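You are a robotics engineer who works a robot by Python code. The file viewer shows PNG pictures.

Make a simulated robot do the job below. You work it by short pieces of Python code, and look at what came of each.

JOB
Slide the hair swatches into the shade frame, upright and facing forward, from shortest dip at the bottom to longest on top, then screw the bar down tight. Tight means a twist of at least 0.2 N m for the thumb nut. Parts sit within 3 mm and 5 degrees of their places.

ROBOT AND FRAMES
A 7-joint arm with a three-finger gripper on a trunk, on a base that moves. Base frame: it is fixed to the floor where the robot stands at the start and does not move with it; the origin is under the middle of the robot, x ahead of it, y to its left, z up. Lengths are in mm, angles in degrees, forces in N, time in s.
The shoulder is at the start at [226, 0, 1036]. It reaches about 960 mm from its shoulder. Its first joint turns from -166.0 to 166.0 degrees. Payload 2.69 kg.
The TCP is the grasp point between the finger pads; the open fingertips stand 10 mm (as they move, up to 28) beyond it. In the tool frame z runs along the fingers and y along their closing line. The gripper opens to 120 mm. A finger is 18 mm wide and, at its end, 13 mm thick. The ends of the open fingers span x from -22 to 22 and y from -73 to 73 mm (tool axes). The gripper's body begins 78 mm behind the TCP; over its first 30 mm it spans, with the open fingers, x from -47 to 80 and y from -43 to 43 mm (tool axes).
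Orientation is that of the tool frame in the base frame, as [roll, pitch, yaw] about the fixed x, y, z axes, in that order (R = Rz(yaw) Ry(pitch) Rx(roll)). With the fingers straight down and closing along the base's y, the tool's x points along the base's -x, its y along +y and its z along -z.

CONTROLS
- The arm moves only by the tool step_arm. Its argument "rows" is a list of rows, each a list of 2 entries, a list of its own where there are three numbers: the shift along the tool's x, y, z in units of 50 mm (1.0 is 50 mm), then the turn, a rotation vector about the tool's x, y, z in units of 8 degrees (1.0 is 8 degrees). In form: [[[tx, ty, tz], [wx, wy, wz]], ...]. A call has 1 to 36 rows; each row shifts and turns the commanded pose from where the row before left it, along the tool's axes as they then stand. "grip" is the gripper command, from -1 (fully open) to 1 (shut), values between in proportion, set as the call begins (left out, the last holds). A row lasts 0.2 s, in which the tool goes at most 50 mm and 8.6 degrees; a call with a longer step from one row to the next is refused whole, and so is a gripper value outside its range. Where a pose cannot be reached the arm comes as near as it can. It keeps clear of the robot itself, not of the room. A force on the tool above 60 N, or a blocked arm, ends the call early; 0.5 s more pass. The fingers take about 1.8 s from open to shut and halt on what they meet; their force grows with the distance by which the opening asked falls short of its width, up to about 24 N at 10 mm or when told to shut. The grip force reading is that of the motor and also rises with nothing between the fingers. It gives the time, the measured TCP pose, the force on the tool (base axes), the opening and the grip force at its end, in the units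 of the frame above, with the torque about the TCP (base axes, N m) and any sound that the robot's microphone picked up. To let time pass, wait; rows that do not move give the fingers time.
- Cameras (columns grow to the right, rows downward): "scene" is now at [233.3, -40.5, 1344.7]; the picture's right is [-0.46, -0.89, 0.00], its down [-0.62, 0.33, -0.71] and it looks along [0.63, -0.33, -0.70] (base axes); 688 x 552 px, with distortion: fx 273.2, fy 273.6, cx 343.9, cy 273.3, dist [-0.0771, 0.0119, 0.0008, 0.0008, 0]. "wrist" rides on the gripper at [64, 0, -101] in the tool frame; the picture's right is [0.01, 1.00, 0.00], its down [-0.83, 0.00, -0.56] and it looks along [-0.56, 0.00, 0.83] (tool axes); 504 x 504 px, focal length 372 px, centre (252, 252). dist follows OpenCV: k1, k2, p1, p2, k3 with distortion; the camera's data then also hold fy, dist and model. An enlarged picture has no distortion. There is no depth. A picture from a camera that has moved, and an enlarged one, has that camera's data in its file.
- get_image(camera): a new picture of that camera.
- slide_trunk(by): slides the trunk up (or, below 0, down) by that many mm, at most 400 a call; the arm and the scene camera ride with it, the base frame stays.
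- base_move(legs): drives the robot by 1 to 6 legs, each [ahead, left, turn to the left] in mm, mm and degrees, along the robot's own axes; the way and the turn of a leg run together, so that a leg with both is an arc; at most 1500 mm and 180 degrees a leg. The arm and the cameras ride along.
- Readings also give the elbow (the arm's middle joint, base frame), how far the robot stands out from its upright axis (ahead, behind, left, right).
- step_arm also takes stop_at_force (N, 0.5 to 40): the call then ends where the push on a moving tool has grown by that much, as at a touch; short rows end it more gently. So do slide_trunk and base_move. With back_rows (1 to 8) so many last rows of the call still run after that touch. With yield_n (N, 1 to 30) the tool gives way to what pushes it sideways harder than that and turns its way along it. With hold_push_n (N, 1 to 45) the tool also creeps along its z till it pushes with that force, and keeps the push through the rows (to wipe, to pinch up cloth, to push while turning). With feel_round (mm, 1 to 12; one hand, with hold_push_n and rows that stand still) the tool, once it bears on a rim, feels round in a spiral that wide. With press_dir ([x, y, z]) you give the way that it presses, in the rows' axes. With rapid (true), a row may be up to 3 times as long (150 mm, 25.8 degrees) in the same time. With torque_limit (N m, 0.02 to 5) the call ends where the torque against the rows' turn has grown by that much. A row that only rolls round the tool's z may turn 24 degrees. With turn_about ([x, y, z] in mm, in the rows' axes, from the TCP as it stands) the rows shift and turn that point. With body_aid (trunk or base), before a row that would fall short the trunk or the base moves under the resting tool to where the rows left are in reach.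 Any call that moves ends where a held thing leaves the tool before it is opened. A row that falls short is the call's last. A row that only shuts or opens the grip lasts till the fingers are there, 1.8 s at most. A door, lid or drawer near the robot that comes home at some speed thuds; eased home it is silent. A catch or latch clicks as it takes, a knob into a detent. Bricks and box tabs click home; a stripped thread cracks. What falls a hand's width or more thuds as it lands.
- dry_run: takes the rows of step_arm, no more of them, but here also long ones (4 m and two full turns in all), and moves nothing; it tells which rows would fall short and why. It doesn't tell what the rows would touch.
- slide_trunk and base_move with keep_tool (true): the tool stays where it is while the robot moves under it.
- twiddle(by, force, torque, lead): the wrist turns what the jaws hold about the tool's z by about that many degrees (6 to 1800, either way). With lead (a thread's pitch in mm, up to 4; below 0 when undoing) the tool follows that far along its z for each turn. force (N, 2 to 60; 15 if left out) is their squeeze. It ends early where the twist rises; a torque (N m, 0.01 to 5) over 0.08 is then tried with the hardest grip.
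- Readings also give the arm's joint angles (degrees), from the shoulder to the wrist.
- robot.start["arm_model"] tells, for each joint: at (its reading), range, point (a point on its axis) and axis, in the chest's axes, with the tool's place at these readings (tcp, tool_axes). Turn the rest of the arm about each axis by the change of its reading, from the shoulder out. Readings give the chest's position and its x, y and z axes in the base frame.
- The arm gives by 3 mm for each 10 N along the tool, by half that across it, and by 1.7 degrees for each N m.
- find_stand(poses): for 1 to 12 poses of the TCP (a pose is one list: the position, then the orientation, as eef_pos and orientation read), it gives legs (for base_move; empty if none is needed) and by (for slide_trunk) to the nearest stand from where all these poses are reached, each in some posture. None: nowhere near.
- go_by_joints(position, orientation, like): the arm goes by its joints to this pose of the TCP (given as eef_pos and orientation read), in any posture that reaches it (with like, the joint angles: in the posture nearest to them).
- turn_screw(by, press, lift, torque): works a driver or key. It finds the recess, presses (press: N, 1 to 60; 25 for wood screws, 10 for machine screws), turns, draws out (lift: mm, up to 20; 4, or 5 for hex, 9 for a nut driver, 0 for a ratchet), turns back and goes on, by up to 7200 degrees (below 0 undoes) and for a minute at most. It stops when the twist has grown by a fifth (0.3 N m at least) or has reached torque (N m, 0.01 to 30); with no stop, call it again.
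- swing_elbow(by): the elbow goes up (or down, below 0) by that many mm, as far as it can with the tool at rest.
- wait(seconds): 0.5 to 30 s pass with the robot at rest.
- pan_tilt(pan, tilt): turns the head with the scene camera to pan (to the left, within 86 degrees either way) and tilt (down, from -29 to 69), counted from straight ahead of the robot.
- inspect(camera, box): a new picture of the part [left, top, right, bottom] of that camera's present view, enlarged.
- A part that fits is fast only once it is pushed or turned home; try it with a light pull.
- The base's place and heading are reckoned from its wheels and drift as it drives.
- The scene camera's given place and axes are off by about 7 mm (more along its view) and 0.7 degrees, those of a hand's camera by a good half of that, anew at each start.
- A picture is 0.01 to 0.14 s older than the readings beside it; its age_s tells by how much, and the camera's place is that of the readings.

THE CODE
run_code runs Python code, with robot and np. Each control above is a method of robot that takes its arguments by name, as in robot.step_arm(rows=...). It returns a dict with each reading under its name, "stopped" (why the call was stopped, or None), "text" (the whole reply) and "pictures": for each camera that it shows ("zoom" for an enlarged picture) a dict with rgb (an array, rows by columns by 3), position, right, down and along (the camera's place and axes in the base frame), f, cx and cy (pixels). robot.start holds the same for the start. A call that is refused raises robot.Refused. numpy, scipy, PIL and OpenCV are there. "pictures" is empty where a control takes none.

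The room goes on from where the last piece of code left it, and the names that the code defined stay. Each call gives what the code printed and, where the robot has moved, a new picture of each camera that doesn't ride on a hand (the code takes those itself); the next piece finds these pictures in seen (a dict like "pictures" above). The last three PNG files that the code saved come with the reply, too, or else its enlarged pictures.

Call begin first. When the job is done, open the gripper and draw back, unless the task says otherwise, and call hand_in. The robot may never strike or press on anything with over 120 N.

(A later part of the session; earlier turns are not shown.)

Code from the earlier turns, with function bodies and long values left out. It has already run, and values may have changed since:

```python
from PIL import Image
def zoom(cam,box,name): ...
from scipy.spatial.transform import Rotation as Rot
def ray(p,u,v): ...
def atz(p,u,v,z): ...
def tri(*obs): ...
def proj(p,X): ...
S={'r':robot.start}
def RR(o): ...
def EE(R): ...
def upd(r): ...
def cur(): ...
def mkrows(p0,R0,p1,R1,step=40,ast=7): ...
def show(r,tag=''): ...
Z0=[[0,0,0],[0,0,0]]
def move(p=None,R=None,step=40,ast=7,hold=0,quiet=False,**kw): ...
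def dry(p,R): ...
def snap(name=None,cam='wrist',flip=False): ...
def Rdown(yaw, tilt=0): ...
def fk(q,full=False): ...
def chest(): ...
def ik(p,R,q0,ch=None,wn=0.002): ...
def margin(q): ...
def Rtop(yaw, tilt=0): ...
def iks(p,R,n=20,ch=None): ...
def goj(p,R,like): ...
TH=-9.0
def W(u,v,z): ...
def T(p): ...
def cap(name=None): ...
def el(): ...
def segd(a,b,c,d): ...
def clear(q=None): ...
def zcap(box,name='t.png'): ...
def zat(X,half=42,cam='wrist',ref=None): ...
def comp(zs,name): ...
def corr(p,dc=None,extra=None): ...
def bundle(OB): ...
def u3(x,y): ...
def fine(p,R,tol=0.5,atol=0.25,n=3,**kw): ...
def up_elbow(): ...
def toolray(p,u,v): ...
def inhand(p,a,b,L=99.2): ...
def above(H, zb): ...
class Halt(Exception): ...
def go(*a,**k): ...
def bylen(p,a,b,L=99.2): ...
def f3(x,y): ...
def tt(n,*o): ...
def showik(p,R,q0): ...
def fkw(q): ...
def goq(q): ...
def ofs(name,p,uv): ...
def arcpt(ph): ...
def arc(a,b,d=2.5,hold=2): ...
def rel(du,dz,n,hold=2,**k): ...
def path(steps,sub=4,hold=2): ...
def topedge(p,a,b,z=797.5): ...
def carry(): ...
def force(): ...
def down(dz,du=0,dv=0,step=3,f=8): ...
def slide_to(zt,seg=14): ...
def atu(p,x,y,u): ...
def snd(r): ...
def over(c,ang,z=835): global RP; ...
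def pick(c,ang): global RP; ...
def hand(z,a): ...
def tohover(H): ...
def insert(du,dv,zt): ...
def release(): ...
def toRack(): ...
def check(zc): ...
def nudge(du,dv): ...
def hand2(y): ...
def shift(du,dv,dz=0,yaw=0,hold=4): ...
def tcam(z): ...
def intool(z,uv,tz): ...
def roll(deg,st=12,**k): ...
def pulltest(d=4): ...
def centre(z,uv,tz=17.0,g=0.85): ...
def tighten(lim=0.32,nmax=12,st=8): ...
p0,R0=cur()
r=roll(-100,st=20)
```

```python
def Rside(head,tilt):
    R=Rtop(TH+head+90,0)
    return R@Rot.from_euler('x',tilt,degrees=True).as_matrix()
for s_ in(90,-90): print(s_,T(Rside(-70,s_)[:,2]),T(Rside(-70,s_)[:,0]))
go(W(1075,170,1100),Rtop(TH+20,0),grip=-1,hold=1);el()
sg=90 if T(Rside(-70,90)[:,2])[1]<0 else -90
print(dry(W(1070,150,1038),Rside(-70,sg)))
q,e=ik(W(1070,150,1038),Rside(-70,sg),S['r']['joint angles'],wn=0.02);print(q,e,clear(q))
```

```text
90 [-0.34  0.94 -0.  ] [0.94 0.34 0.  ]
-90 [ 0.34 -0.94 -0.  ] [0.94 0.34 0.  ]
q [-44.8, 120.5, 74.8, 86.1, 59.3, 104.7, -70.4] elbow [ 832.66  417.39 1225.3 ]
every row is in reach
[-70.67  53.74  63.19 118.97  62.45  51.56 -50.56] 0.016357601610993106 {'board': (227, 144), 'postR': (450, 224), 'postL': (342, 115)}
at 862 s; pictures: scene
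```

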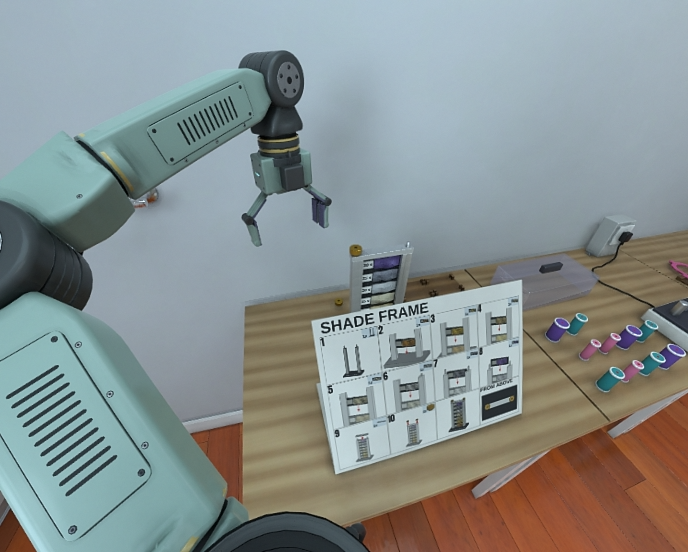

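```python
go(W(1070,170,1090),Rside(-70,-90),ast=6,hold=1);el();print(clear())
go(W(1070,135,1040),Rside(-70,-90),step=15,hold=3);el();print(clear())
p=snap('a.png');zv=zat(W(1060,43,1038),42,ref=p);Image.fromarray(np.rot90(zv['rgb'],1)).save('b.png')
```

```text
q [-69.4, 59.5, 57.3, 116.5, 58.0, 53.3, -53.5] elbow [733.74 513.3  869.7 ]
{'board': (256, 165), 'postR': (474, 250), 'postL': (366, 142)}
q [-69.5, 54.0, 64.2, 119.7, 63.9, 49.6, -51.2] elbow [726.95 493.5  833.8 ]
{'board': (212, 139), 'postR': (434, 208), 'postL': (326, 98)}
at 867 s; pictures: scene, a.png, b.png
```

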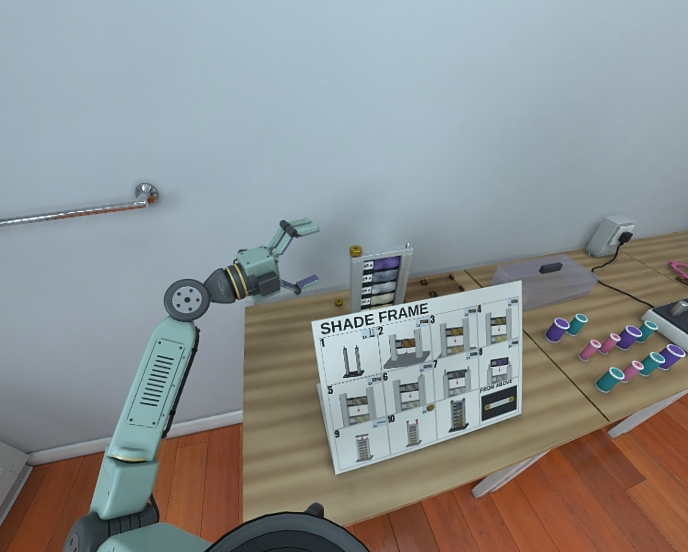

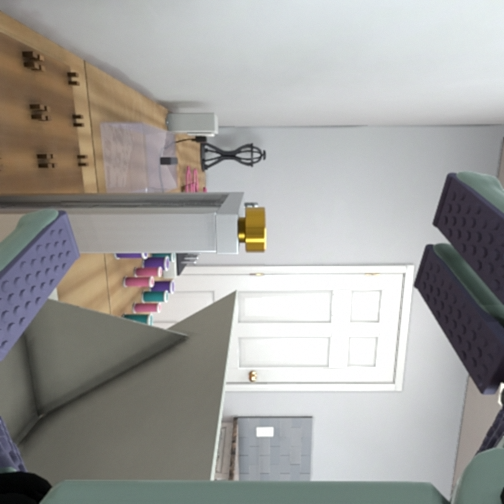

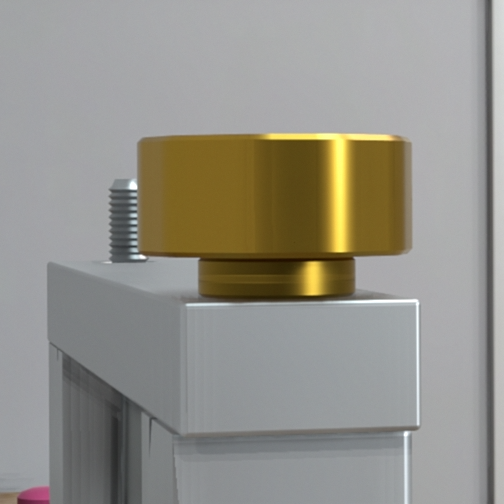

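```python
go(W(1070,175,1100),Rside(-70,-90),step=20)
go(W(1075,170,1105),Rtop(TH+20,0),ast=6,grip=0.35,hold=1);el();up_elbow()
go(W(1060,43.5,1100),Rtop(TH,0),step=25,hold=3)
go(W(1060,43.5,1063.5),Rtop(TH,0),step=6,hold=4,stop_at_force=4);el();print(T(cur()[0]))
z=zcap([170,90,334,274],'a.png')
```

```text
q [-44.6, 121.0, 74.9, 85.7, 59.0, 105.1, -70.1] elbow [ 829.88  411.29 1231.3 ]
q [-29.6, 117.7, 78.0, 87.7, 62.0, 101.4, -64.4] elbow [ 883.12  349.35 1209.3 ]
[1059.12   45.54 1063.6 ]
at 877 s; pictures: scene, a.png
```

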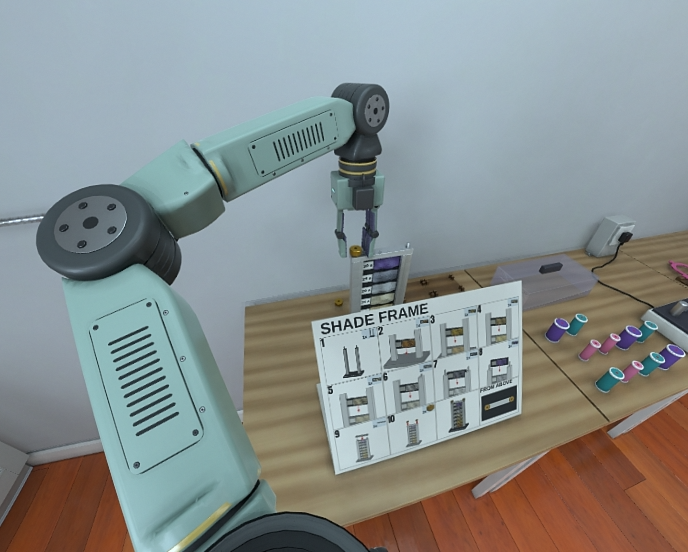

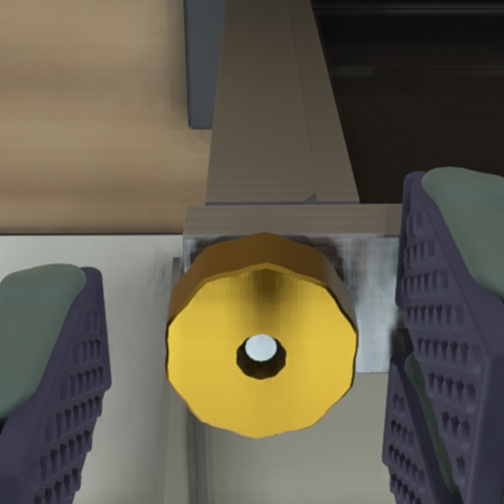

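```python
centre(z,(261.5,355),tz=13.3)
r=upd(robot.step_arm(rows=[Z0,Z0,Z0],grip=1));show(r)
BX=[208,180,292,264]
zA=zcap(BX,'t.png')
r=upd(robot.step_arm(rows=[[[0,0,0],[0,0,2/8]]]*6));show(r)
zB=zcap(BX,'t.png')
r=upd(robot.step_arm(rows=[[[0,0,0],[0,0,2/8]]]*6,torque_limit=0.18));show(r)
zC=zcap(BX,'t.png');comp([zA,zB,zC],'a.png')
```

```text
nut in tool [ 1.19  1.68 13.3 ] move [ 1.88 -1.69  0.01]
[1059.62   42.99 1063.5 ] [179.7   0.   -9.4]
 t 878.9 pos [1053.3, -123.3, 1063.5] ori [179.6, 0.0, -9.3] F [-0.6, 0.0, 1.2] M [0.04, -0.01, 0.02] w 24.6 gf 23.9 
 t 880.6 pos [1053.6, -123.1, 1063.5] ori [179.7, 0.1, -20.9] F [-0.4, 0.8, 0.9] M [-0.01, 0.02, 0.21] w 24.6 gf 24.2 
 t 882.0 pos [1053.8, -123.1, 1063.5] ori [179.8, 0.0, -32.6] F [-0.1, 0.8, -0.2] M [0.04, 0.01, 0.18] w 24.6 gf 23.6
at 882 s; pictures: scene, t.png, a.png
```

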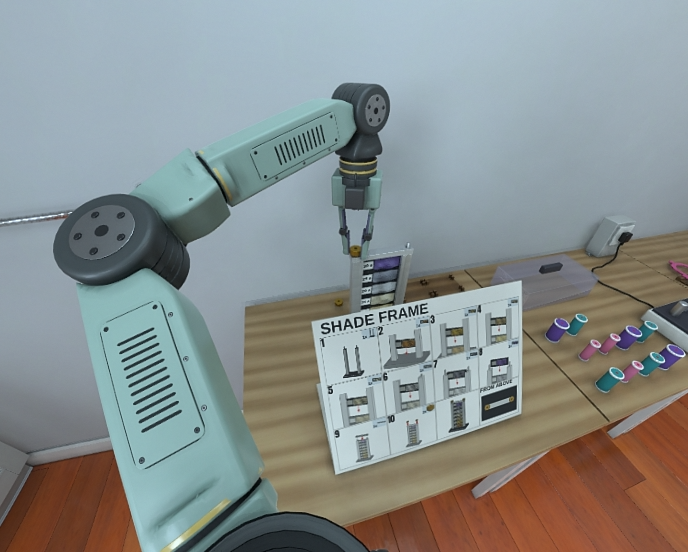

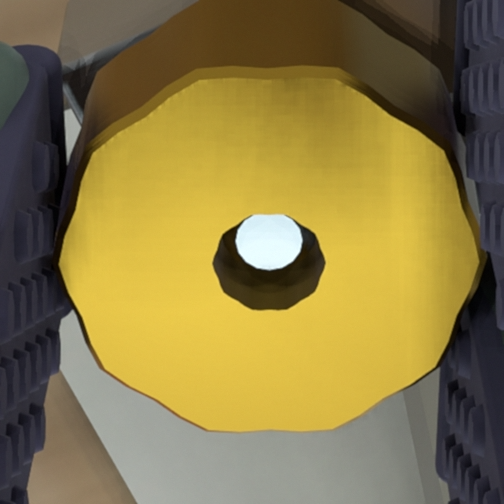

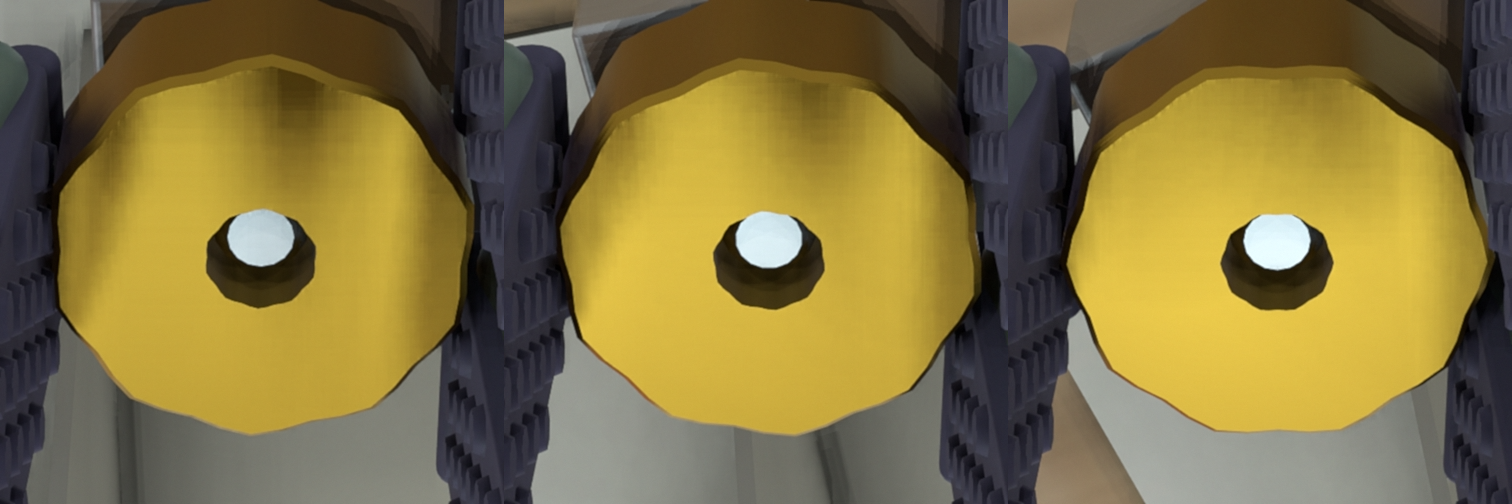

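```python
def regrip():
    upd(robot.step_arm(rows=[Z0],grip=0.45));r=upd(robot.step_arm(rows=[Z0,Z0],grip=1));return r
def test(lim,st,n):
    r=regrip();y0=r['orientation'][2];m0=r['moment'][2]
    r=upd(robot.step_arm(rows=[[[0,0,0],[0,0,st/8]]]*n,torque_limit=lim))
    print('lim',lim,'step',st,'M0',m0,'turned',round((y0-r['orientation'][2])%360,1),'Mz',r['moment'][2],'F',r['contact_force'],'q7',r['joint angles'][6],'|',r['stopped']);snd(r)
    return r
for lim,st,n in[(0.2,3,6),(0.24,3,6),(0.28,3,6),(0.28,8,4)]: r=test(lim,st,n)
zD=zcap(BX,'a.png');print(EE(cur()[1]));print(r['text'])
```

```text
lim 0.2 step 3 M0 0.02 turned 17.1 Mz -0.14 F [-0.2, -0.2, -0.4] q7 -25.5 | stopped in row 6: the torque grew by the amount asked; the commanded pose is now the measured one
lim 0.24 step 3 M0 0.01 turned 1.5 Mz -0.1 F [-1.3, 0.7, -0.8] q7 -24.2 | stopped in row 3: the torque grew by the amount asked; the commanded pose is now the measured one
lim 0.28 step 3 M0 0.02 turned 1.9 Mz -0.11 F [-0.4, 0.6, -0.1] q7 -22.4 | stopped in row 3: the torque grew by the amount asked; the commanded pose is now the measured one
lim 0.28 step 8 M0 0.0 turned 32.0 Mz 0.16 F [-0.7, -2.0, 0.4] q7 7.9 | None
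[179.9  -0.5 -85. ]
time: 894.8
eef_pos: [1053.3, -122.5, 1062.6]
orientation: [179.9, -0.5, -85.0]
contact_force: [-0.7, -2.0, 0.4]
moment: [-0.03, 0.0, 0.16]
grip_width: 24.8
finger_force: 23.6
joint angles: [-26.9, 110.0, 70.7, 87.5, 69.7, 108.5, 7.9]
elbow: [946.1, 201.6, 1168.8]
joints allow a turn about the tool's z of: [160.0, -180.0]
trunk travel left (down, up): [-612.0, 1.0]
robot x, y, heading: [393.6, 170.3, -9.5]
stands out: [746.0, 306.0, 306.0, 306.0]
chest position: [517.8, 147.9, 1034.1]
chest axes: [[0.986, -0.167, 0.0], [0.167, 0.986, 0.0], [0.0, 0.0, 1.0]]
head pan, tilt: [-14.9, 38.0]
at 895 s; pictures: scene, a.png
```

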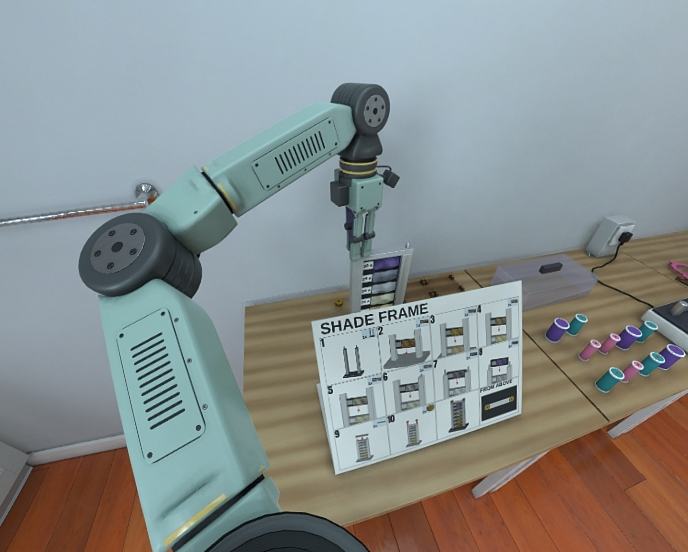

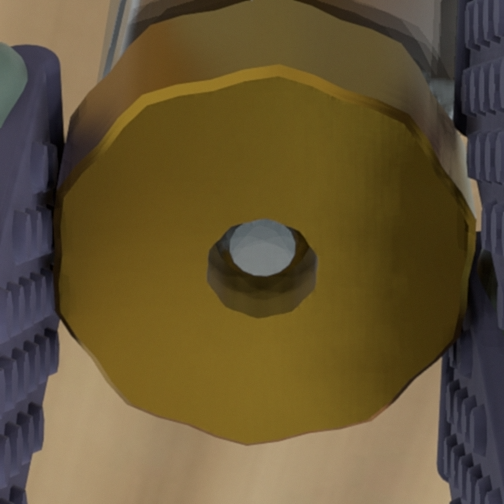

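```python
upd(robot.step_arm(rows=[Z0],grip=0.35))
p0,R0=cur();go(p0+[0,0,22],R0,step=8);up_elbow()
go(W(1060,43.3,1084),Rtop(TH,0),ast=8,hold=4)
def nutpic(name='t.png'):
    p=snap();z=zat(W(1060,43.3,1050),42,ref=p);Image.fromarray(z['rgb']).save(name);return z
zE=nutpic('a.png');print(EE(cur()[1]),T(cur()[0]))
```

```text
[179.8  -0.3  -9.2] [1060.22   44.3  1084.5 ]
at 900 s; pictures: scene, a.png
```

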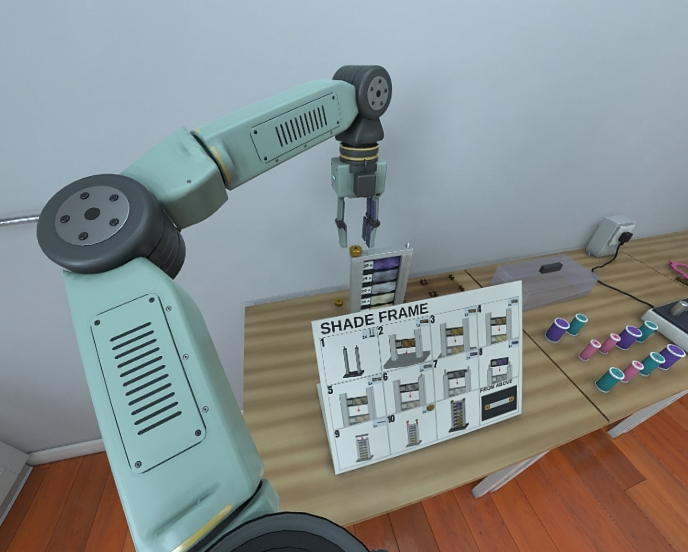

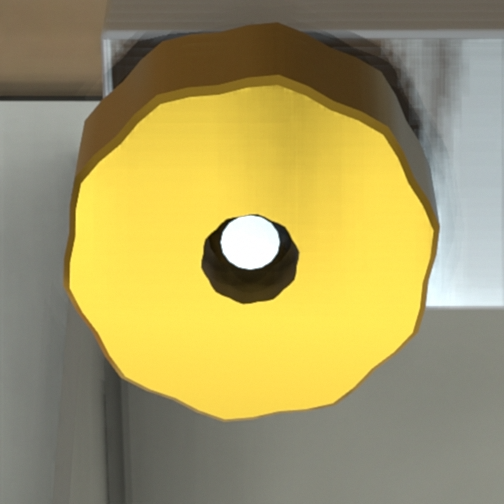

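```python
centre(zE,(250.5,258),tz=34.2)
upd(robot.step_arm(rows=[Z0],grip=0.75))
r=down(12,step=1,f=4)
r=upd(robot.step_arm(rows=[Z0]*8,hold_push_n=30));show(r)
_=zoom('scene',[335,222,379,262],'b.png')
for i in range(3):
    r=upd(robot.step_arm(rows=[[[0,0,0],[0,0,3/8]]]*3,hold_push_n=30));show(r);snd(r)
_=zoom('scene',[335,222,379,262],'c.png')
```

```text
nut in tool [-0.51  0.66 34.2 ] move [ 0.19 -0.66  0.  ]
[1060.07   43.36 1084.5 ] [179.9  -0.4  -9.1]
  down T [1060.42   42.41 1073.9 ] F [1.38 0.22 2.1 ] M [ 0.05 -0.02 -0.02] 
 t 906.7 pos [1053.7, -123.9, 1073.7] ori [-179.9, -1.0, -9.1] F [5.3, -0.9, 30.3] M [0.28, -0.07, -0.08] w 15.1 gf 0.1 
 t 907.7 pos [1051.7, -123.8, 1073.9] ori [-180.0, -0.7, -17.9] F [0.5, 0.4, 29.5] M [0.28, -0.07, 0.2] w 14.4 gf 0.1 
 t 908.7 pos [1050.6, -123.4, 1074.7] ori [-179.6, -0.7, -26.5] F [-3.6, 3.2, 28.6] M [0.24, -0.01, 0.23] w 14.4 gf 0.0 
 t 909.7 pos [1050.5, -122.1, 1073.5] ori [-179.7, -0.1, -35.8] F [-5.9, 5.4, 29.3] M [0.27, -0.04, 0.24] w 14.4 gf 0.1
at 910 s; pictures: scene, b.png, c.png
```

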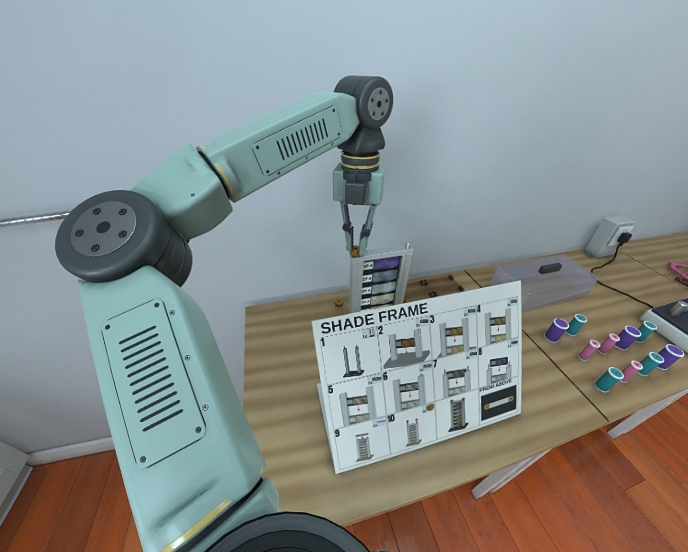

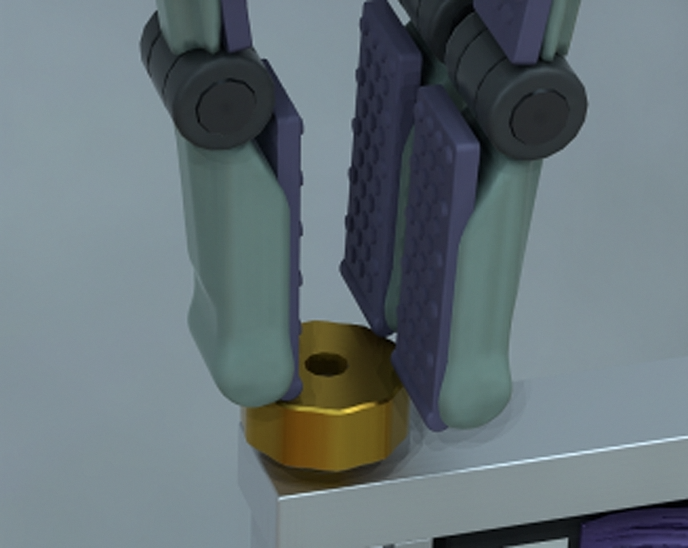

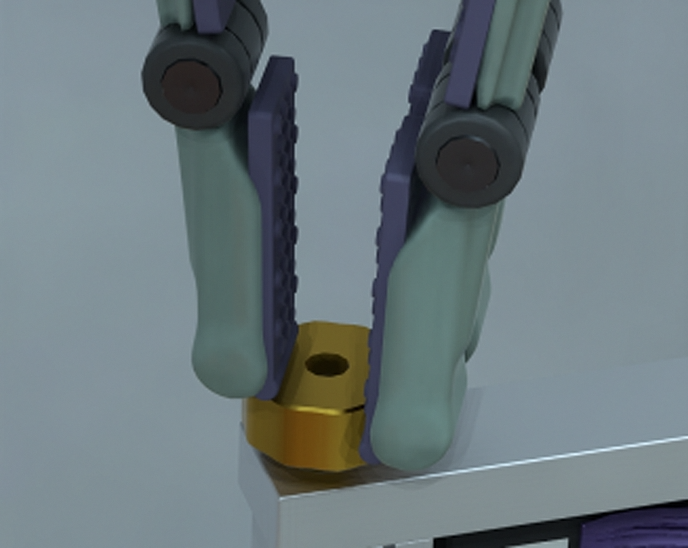

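```python
def unload():
    R=cur()[1]
    r=upd(robot.step_arm(rows=[[[0,0,-4/50],[0,0,0]]]*5+[Z0]*2,));show(r)
unload()
upd(robot.step_arm(rows=[Z0],grip=0.35));up_elbow()
go(W(1060,43.3,1084),Rtop(TH,0),ast=8,hold=4)
zF=nutpic('a.png');print(EE(cur()[1]),T(cur()[0]))
```

```text
t 911.1 pos [1053.6, -123.7, 1079.8] ori [179.9, -0.1, -36.3] F [0.4, 0.3, 0.8] M [0.0, 0.0, -0.03] w 15.1 gf 0.0 
[179.8  -0.2  -9.2] [1059.11   42.4  1083.2 ]
at 915 s; pictures: scene, a.png
```

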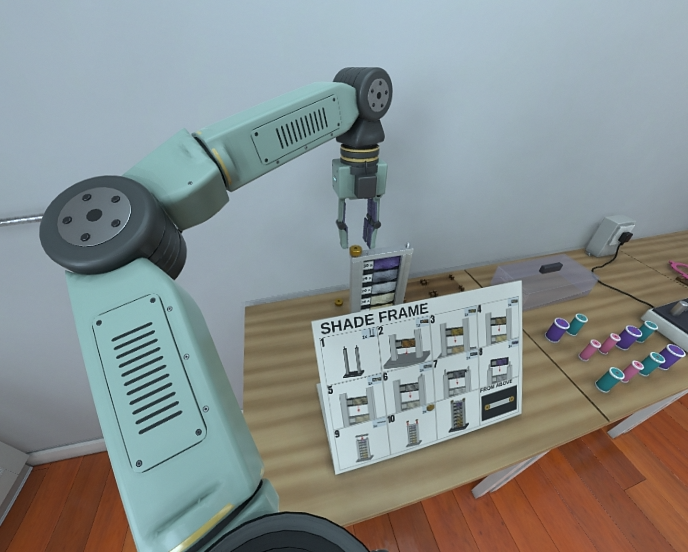

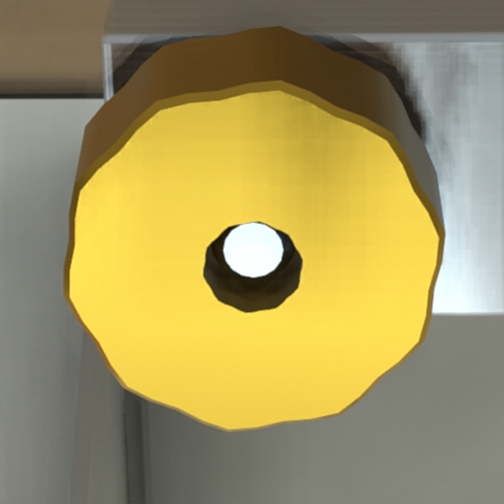

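```python
def toppress(F=42,n=2):
    upd(robot.step_arm(rows=[Z0],grip=0.75))
    r=down(12,step=1,f=4)
    r=upd(robot.step_arm(rows=[Z0]*8,hold_push_n=F));show(r)
    for i in range(n):
        r=upd(robot.step_arm(rows=[[[0,0,0],[0,0,3/8]]]*3,hold_push_n=F));show(r);snd(r)
        if r['stopped']: break
    _=zoom('scene',[335,222,424,275],'c.png')
    R=cur()[1]
    r=upd(robot.step_arm(rows=[[[0,0,-4/50],[0,0,0]]]*7+[Z0]*2,));show(r)
    upd(robot.step_arm(rows=[Z0],grip=0.35));up_elbow()
centre(zF,(253,267),tz=33)
toppress()
go(W(1060,43.3,1084),Rtop(TH,0),ast=8,hold=4)
zG=nutpic('a.png');print(EE(cur()[1]),T(cur()[0]))
```

```text
nut in tool [-0.6  -1.16 33.  ] move [ 0.11  1.16 -0.  ]
[1059.6    42.48 1081.1 ] [179.8  -0.2  -9.2]
  down T [1058.37   43.2  1074.1 ] F [ 0.95 -0.25  0.2 ] M [-0.    0.01  0.  ] stopped in row 13: the force on the tool changed by as much as was asked; the commanded pose now lies on the row's line, as far along as the tool got
 t 921.2 pos [1051.8, -122.6, 1073.8] ori [179.7, -0.9, -9.1] F [4.8, 1.2, 42.9] M [0.21, -0.05, -0.06] w 15.3 gf 0.4 
 t 922.2 pos [1052.4, -123.2, 1074.3] ori [179.7, -1.2, -17.8] F [3.3, 1.5, 42.1] M [0.15, -0.06, 0.18] w 14.8 gf 0.0 
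 t 923.2 pos [1050.9, -123.0, 1073.5] ori [-179.7, -1.1, -26.9] F [-0.8, 2.7, 42.6] M [0.24, -0.05, 0.25] w 14.8 gf 0.1 
 t 925.0 pos [1053.7, -123.2, 1080.5] ori [-179.9, -0.3, -27.4] F [-0.8, 0.5, 0.4] M [-0.02, 0.0, -0.04] w 15.0 gf 0.0 
[179.7  -0.1  -8.8] [1060.07   43.97 1084.2 ]
at 927 s; pictures: scene, c.png, a.png
```

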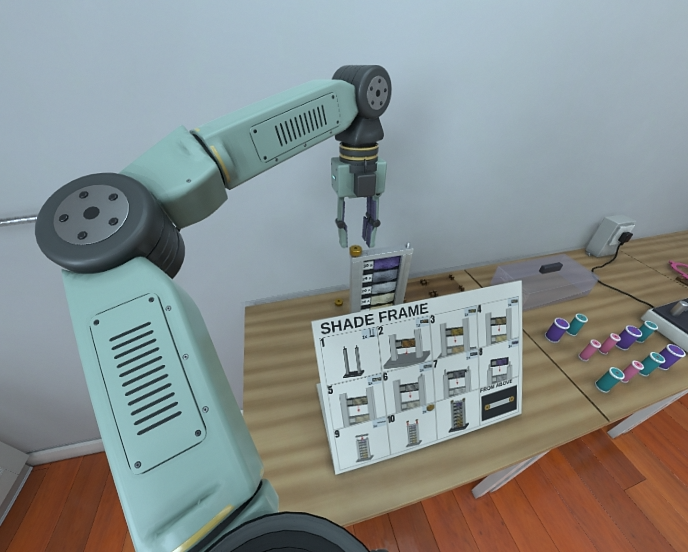

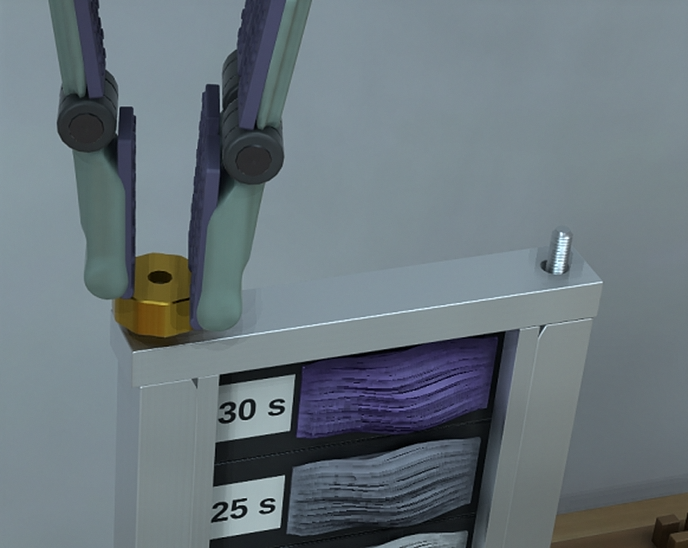

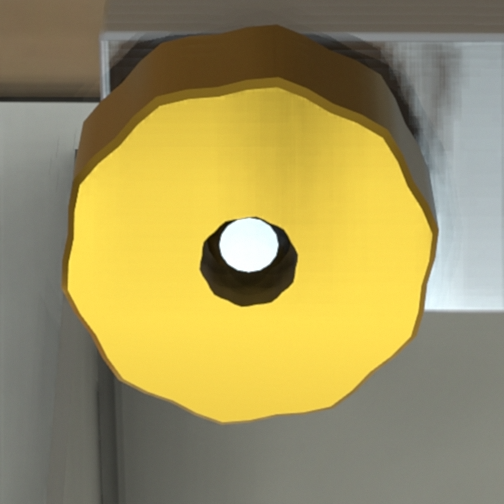

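```python
RP=Rtop(TH-90,0)
q,e=ik(W(1204.6,41.6,780),RP,[-20,100,100,75,80,80,20],wn=0.02);print(q,e,clear(q))
go(W(1060,43.3,1100),Rtop(TH,0))
go(W(1195,60,1095),RP,step=25,grip=0.3)
go(W(1204.6,41.6,930),RP,step=25,hold=1);up_elbow();print(clear())
go(W(1204.6,41.6,850),RP,step=20,hold=1);el();print(clear());up_elbow()
go(W(1204.6,41.6,810),RP,step=15,hold=4);el();print(clear(),S['r']['stands out'])
zn=zcap([170,90,334,274],'a.png')
```

```text
[-16.11  95.32 101.57  65.81  80.32  81.71  40.92] 0.006290653617467959 {'board': (119, 290), 'postR': (185, 187), 'postL': (105, 147)}
{'board': (187, 288), 'postR': (214, 185), 'postL': (154, 145)}
q [-12.7, 110.2, 115.3, 64.2, 60.1, 78.2, 45.7] elbow [ 930.68  269.61 1142.4 ]
{'board': (143, 291), 'postR': (187, 187), 'postL': (110, 147)}
q [-6.5, 115.5, 135.1, 65.6, 44.3, 66.0, 51.2] elbow [ 926.29  237.22 1166.3 ]
{'board': (142, 291), 'postR': (179, 187), 'postL': (95, 148)} [896.0, 306.0, 306.0, 306.0]
at 939 s; pictures: scene, a.png
```

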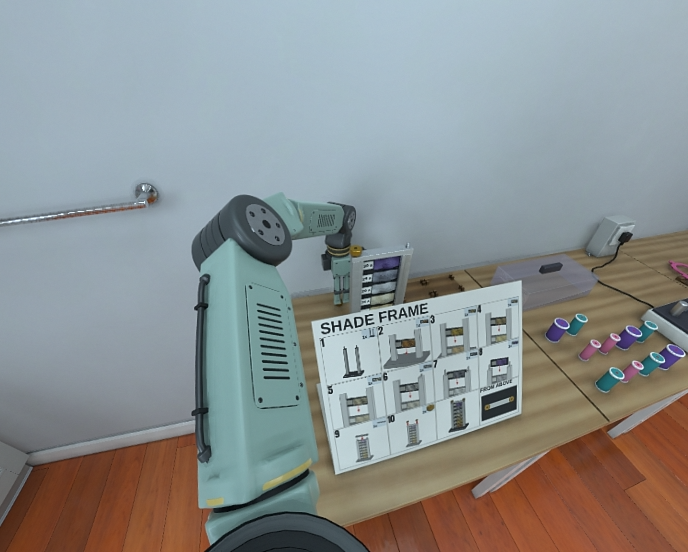

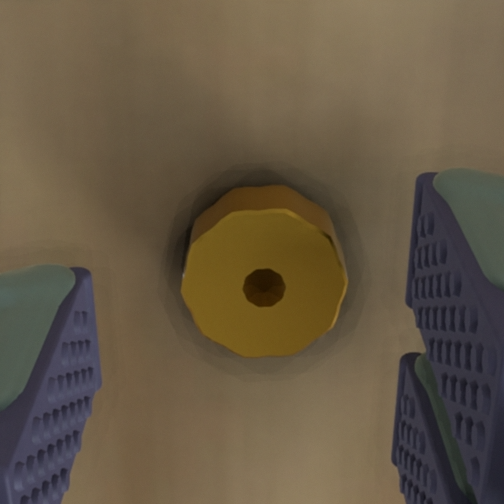

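```python
centre(zn,(264.5,287),tz=cur()[0][2]-768.3,g=1.0)
r=down(22,step=4,f=3);print(clear())
r=down(14,step=1,f=3);print(clear())
shift(0,0,1.5,hold=2)
z=zcap([170,90,334,274],'a.png')
```

```text
nut in tool [-2.85  2.24 42.2 ] move [-2.24  2.15 -0.01]
[1204.18   44.42  810.9 ] [-179.8    0.   -99. ]
  down T [1203.29   44.28  788.8 ] F [-0.46  0.33  0.  ] M [0.   0.05 0.01] 
{'board': (128, 288), 'postR': (183, 187), 'postL': (97, 146)}
  down T [1203.43   45.32  779.1 ] F [ 0.26 -0.36 -0.2 ] M [ 0.02  0.03 -0.02] stopped in row 12: the force on the tool changed by as much as was asked; the commanded pose now lies on the row's line, as far along as the tool got
{'board': (126, 289), 'postR': (185, 188), 'postL': (101, 146)}
[1203.8    44.87  779.  ] [-179.8    0.   -99. ]
at 945 s; pictures: scene, a.png
```

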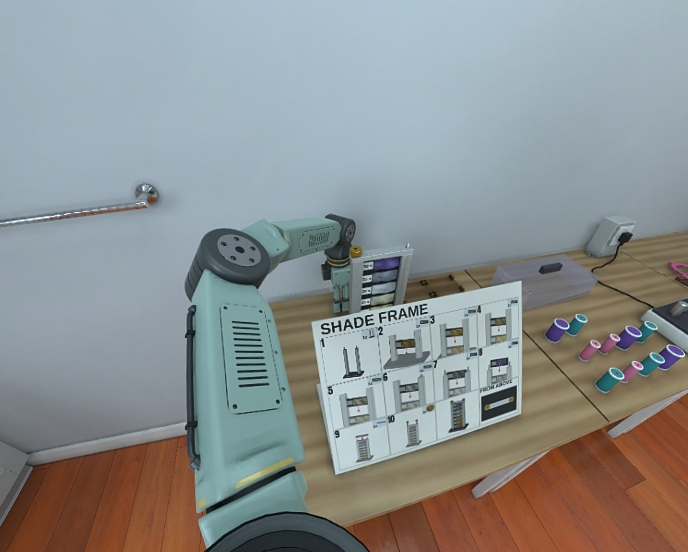

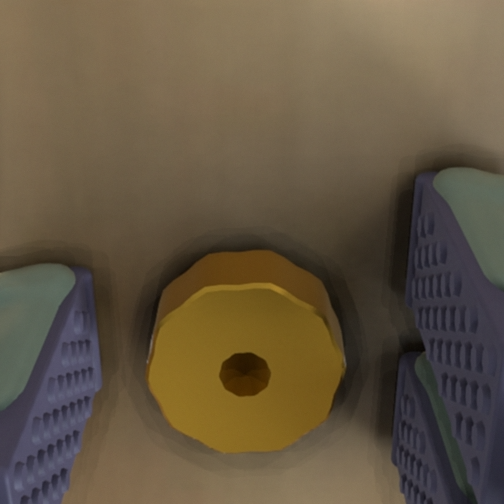

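```python
REF=intool(z,(249.5,364),12.7);print(REF)
def centre(z,uv,tz,g=0.85,dz=0):
    N2=intool(z,uv,tz);d=N2-REF;dw=T(cur()[1]@np.array([d[0],d[1],0]));print('nut in tool',N2,'move',dw)
    shift(dw[0]*g,dw[1]*g,dz,hold=3)
centre(z,(245,374),11.3,dz=0.5)
r=upd(robot.step_arm(rows=[Z0,Z0],grip=1));show(r)
p0,R0=cur();go(p0+[0,0,15],R0,step=4,hold=3);show(S['r'])
z=zcap([170,90,334,274],'a.png')
```

```text
[ 0.2   0.15 12.7 ]
nut in tool [-0.47 -0.41 11.3 ] move [0.56 0.67 0.  ]
[1203.41   45.41  781.4 ] [-179.8    0.   -99. ]
 t 947.3 pos [1195.8, -143.4, 781.4] ori [-179.8, 0.0, -99.0] F [-0.6, 0.9, 0.3] M [-0.01, -0.02, 0.01] w 25.1 gf 24.0 
 t 948.8 pos [1195.4, -144.0, 795.6] ori [-179.8, 0.0, -99.0] F [-0.6, -0.3, -0.2] M [0.0, 0.0, -0.01] w 25.1 gf 23.6
at 949 s; pictures: scene, a.png
```

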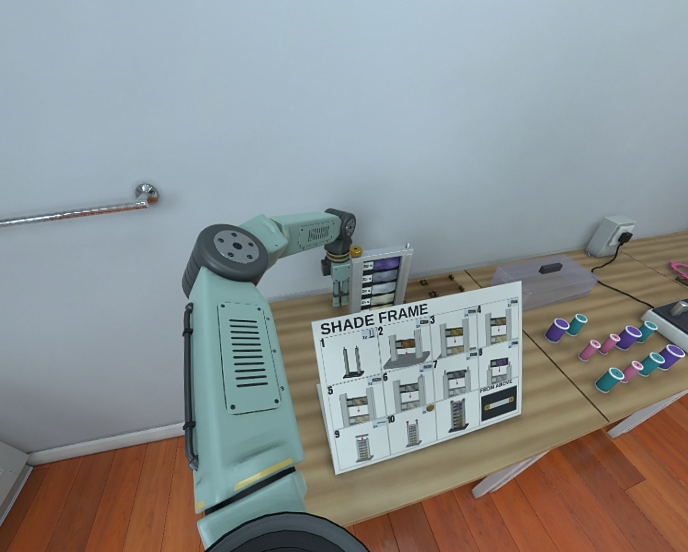

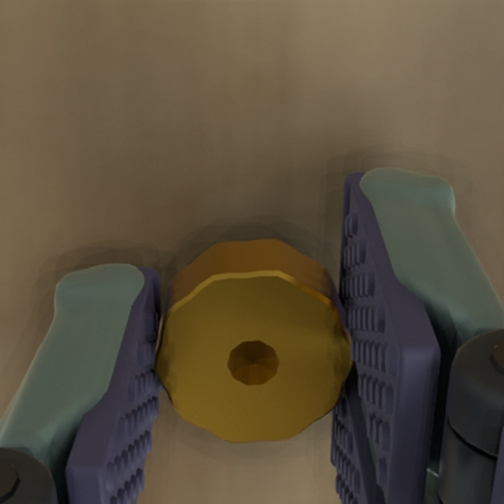

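```python
go(W(1200,45,950),RP,step=20);print(clear())
go(W(1190,30,1105),RP,step=20)
RN=Rtop(TH,0)
go(W(1110,-50,1108),RN,step=20,ast=6)
go(W(1059.7,-74.3,1108),RN,step=15,hold=4);el();print(T(cur()[0]),EE(cur()[1]))
z=zcap([170,90,334,274],'a.png')
_=zoom('scene',[380,205,440,265],'b.png')
```

```text
{'board': (176, 284), 'postR': (225, 185), 'postL': (162, 141)}
q [-7.3, 120.6, 82.9, 67.8, 63.2, 106.7, -67.3] elbow [ 896.31  227.72 1223.9 ]
[1059.96  -73.59 1108.2 ] [179.8  -0.1  -8.8]
at 958 s; pictures: scene, a.png, b.png
```

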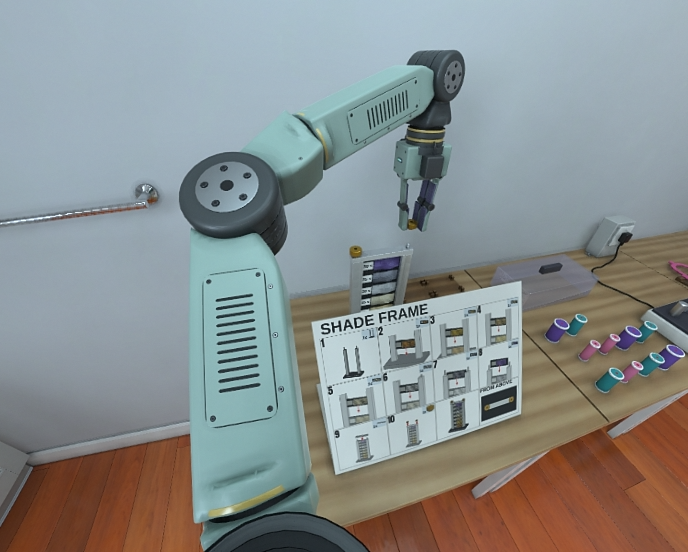

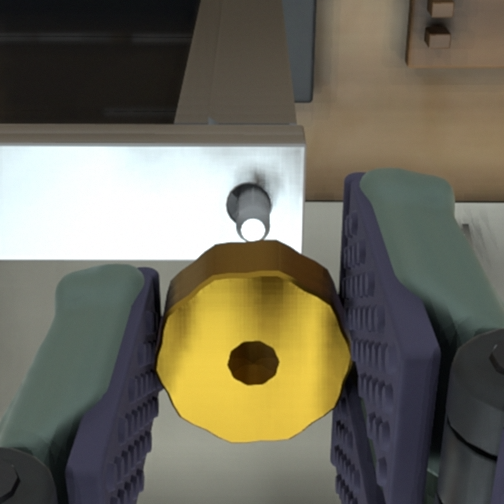

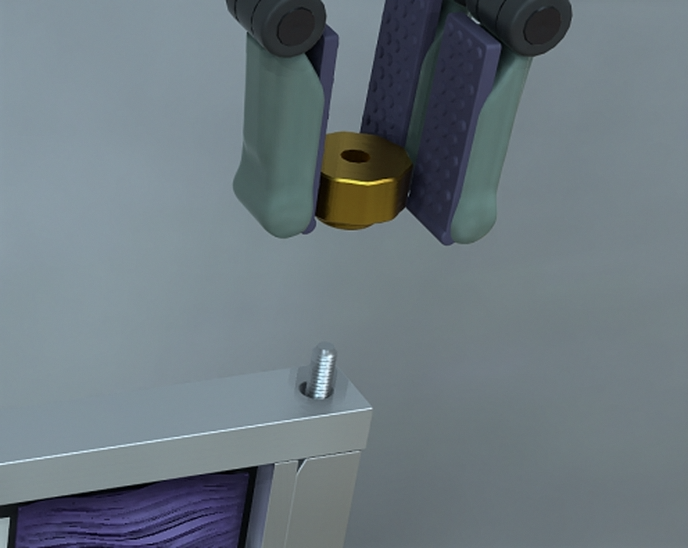

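```python
N=intool(z,(253.5,362),12.3);zt=cur()[0][2]
Sx=intool(z,(252.5,229),zt-1046.6);Cn=intool(z,(305,145),zt-1035.3);rel_c=(Sx-Cn)[:2];print(N,Sx,Cn,rel_c)
d=Sx-N;dw=T(cur()[1]@np.array([d[0],d[1],0]));print(dw)
r=down(zt-1076,dw[0],dw[1],step=3,f=3)
z=zcap([170,90,334,274],'a.png')
_=zoom('scene',[388,222,432,262],'b.png')
```

```text
[ 0.72  0.66 12.3 ] [-1.27  0.3  61.6 ] [ 9.46  9.24 72.9 ] [-10.73  -8.94]
[-2.    0.35 -0.  ]
  down T [1059.18  -73.11 1076.8 ] F [ 0.39 -0.55 -0.6 ] M [ 0.01 -0.01 -0.01]
at 961 s; pictures: scene, a.png, b.png
```

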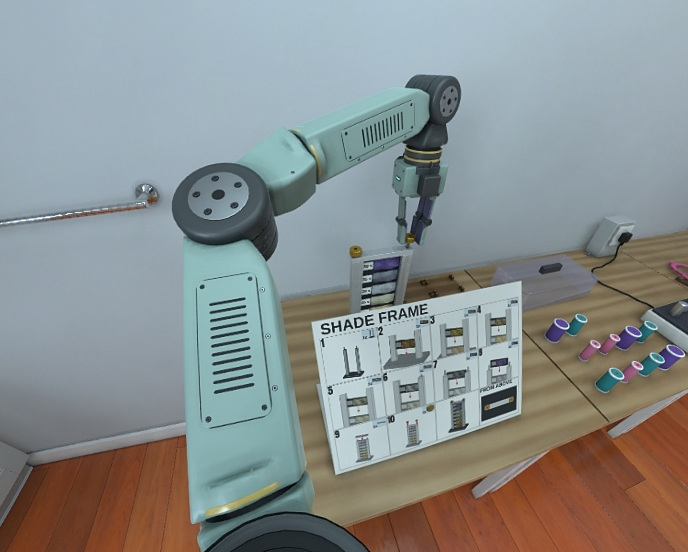

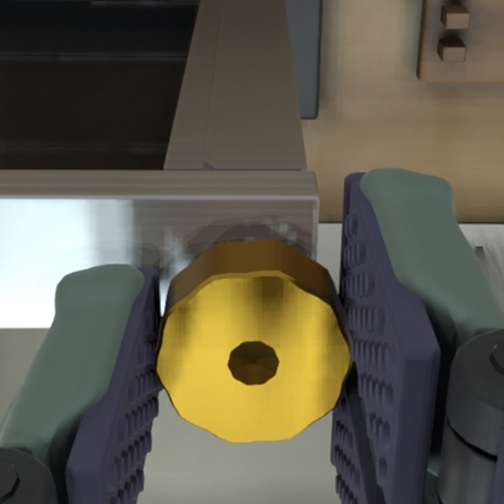

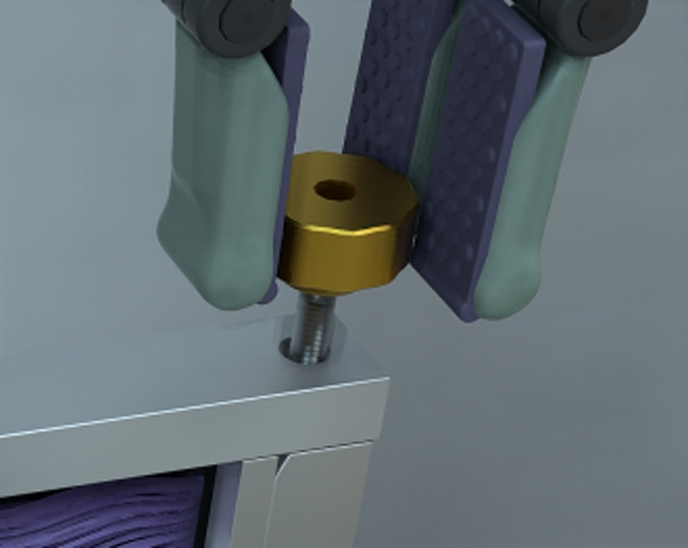

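```python
zt=cur()[0][2]
Cn=intool(z,(319,198),zt-1035.3);d=np.r_[Cn[:2]+rel_c-N[:2],0];dw=T(cur()[1]@d);print(Cn,dw)
if np.linalg.norm(dw)>0.4: shift(dw[0]*0.8,dw[1]*0.8,0,hold=1)
r=down(13,step=0.6,f=3)
r=upd(robot.step_arm(rows=[Z0]*8,hold_push_n=4));show(r);print(T(cur()[0]))
z=zcap([170,90,334,274],'a.png')
_=zoom('scene',[388,222,432,262],'b.png')
```

```text
[11.62 10.01 41.5 ] [ 0.17 -0.41  0.  ]
[1059.19  -73.21 1076.9 ] [179.8  -0.1  -8.8]
  down T [1058.27  -73.76 1065.9 ] F [ 0.1   0.02 -1.7 ] M [ 0.04 -0.03  0.  ] stopped in row 19: the force on the tool changed by as much as was asked; the commanded pose now lies on the row's line, as far along as the tool got
 t 967.7 pos [1033.6, -238.4, 1065.8] ori [179.8, -0.3, -8.8] F [4.6, -2.3, 5.3] M [0.02, 0.0, 0.0] w 24.9 gf 24.2 
[1058.17  -73.77 1065.8 ]
at 968 s; pictures: scene, a.png, b.png
```

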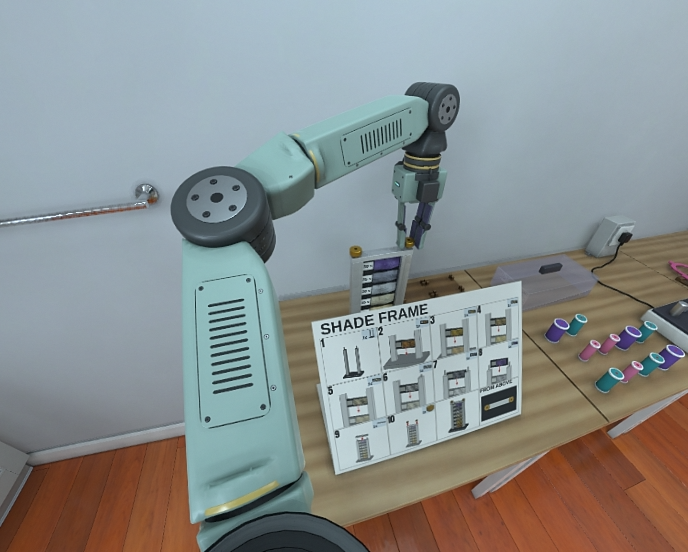

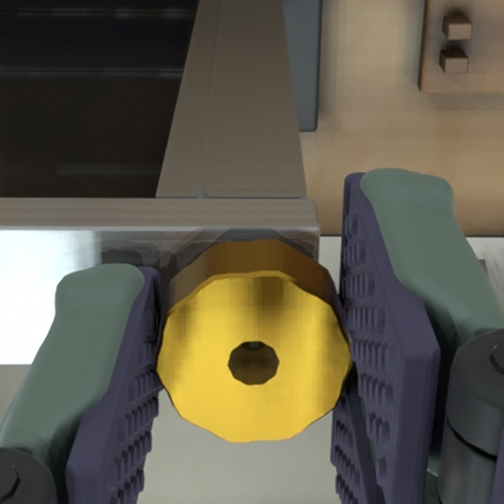

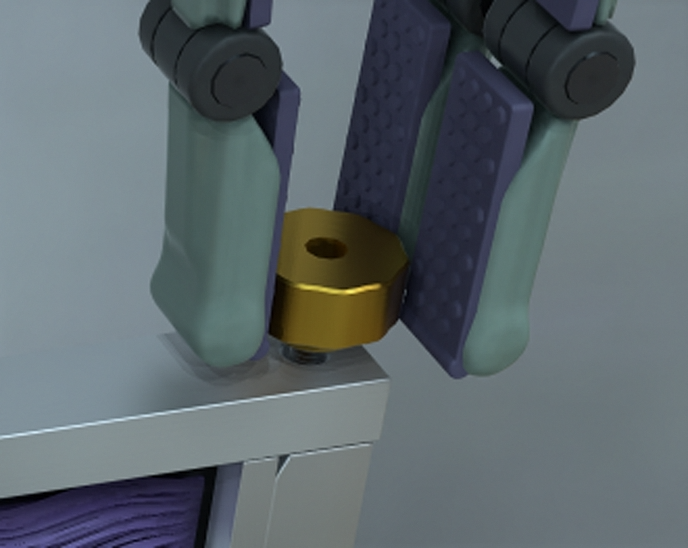

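```python
shift(0.8,-0.2,0.3,hold=2);show(S['r'])
r=roll(100,hold_push_n=3)
F=T(np.array(r['mean force']));shift(0.15*F[0],0.15*F[1],0,hold=0)
r=roll(100,hold_push_n=3)
pulltest(2.5)
_=zoom('scene',[388,222,432,262],'b.png')
```

```text
[1058.17  -73.77 1065.8 ] [179.8  -0.2  -8.8]
 t 968.3 pos [1033.6, -238.4, 1065.8] ori [179.8, -0.2, -8.8] F [0.9, -0.5, 4.4] M [0.02, -0.07, -0.01] w 24.9 gf 23.5 
  roll T [1059.2   -74.52 1066.1 ] [-180.     0.  -109.1] F [ 3.96 -2.    2.5 ] M [-0.01  0.04  0.04] q7 28.1 
[1059.2   -74.52 1066.  ] [-180.     0.  -109.1]
  roll T [1060.   -74.5 1064.3] [-179.8    0.4  151. ] F [ 1.48 -3.61  3.1 ] M [ 0.02 -0.07 -0.01] q7 126.7 
  pull T [1060.   -74.5 1064.3] F [1.03, -4.04, -3.04]
at 976 s; pictures: scene, b.png
```

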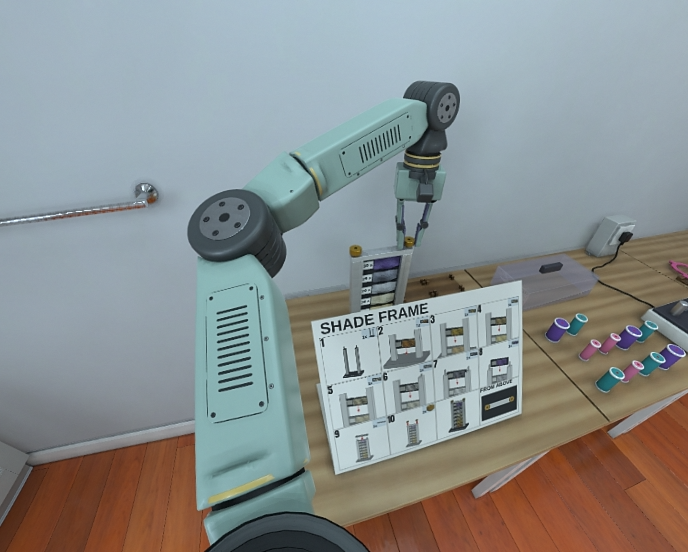

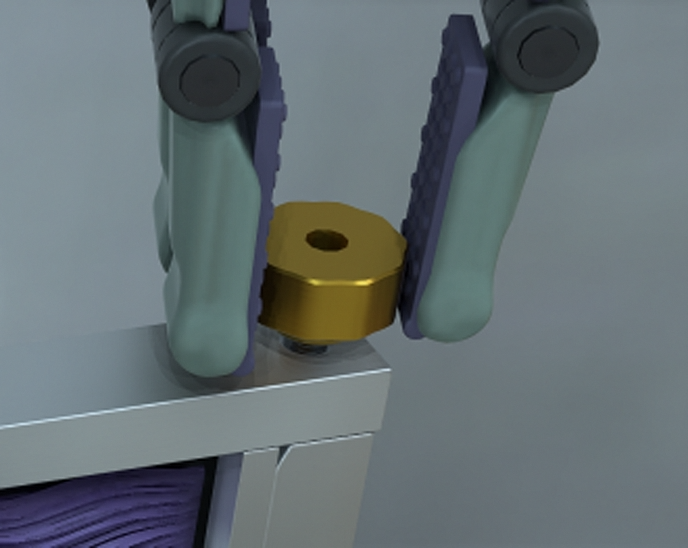

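```python
shift(0,-0.5,-0.8,hold=1)
r=upd(robot.step_arm(rows=[Z0,Z0],grip=0.4));show(r)
shift(0,0,2.0,hold=1);up_elbow()
r=roll(-200,st=20)
go(W(1059.7,-74.3,1066.5),RN,hold=4);print(T(cur()[0]),EE(cur()[1]),S['r']['chest position'])
z=zcap([170,90,334,274],'a.png')
_=zoom('scene',[388,222,432,262],'b.png')
```

```text
[1059.91  -74.51 1064.3 ] [-179.7    0.3  151.1]
 t 977.9 pos [1035.3, -239.5, 1064.2] ori [-179.9, 0.3, 150.9] F [-0.6, -0.7, 0.2] M [-0.01, -0.04, -0.01] w 35.7 gf 0.1 
[1059.57  -73.65 1067.  ] [-179.8    0.3  150.9]
  roll T [1059.76  -73.62 1067.9 ] [179.9  -0.4  -8.8] F [-0.53  0.12  0.2 ] M [-0.    0.02 -0.01] q7 -69.3 
[1059.83  -75.33 1066.5 ] [-179.9    0.1   -8.8] [518.6, 148.5, 1035.0]
at 983 s; pictures: scene, a.png, b.png
```

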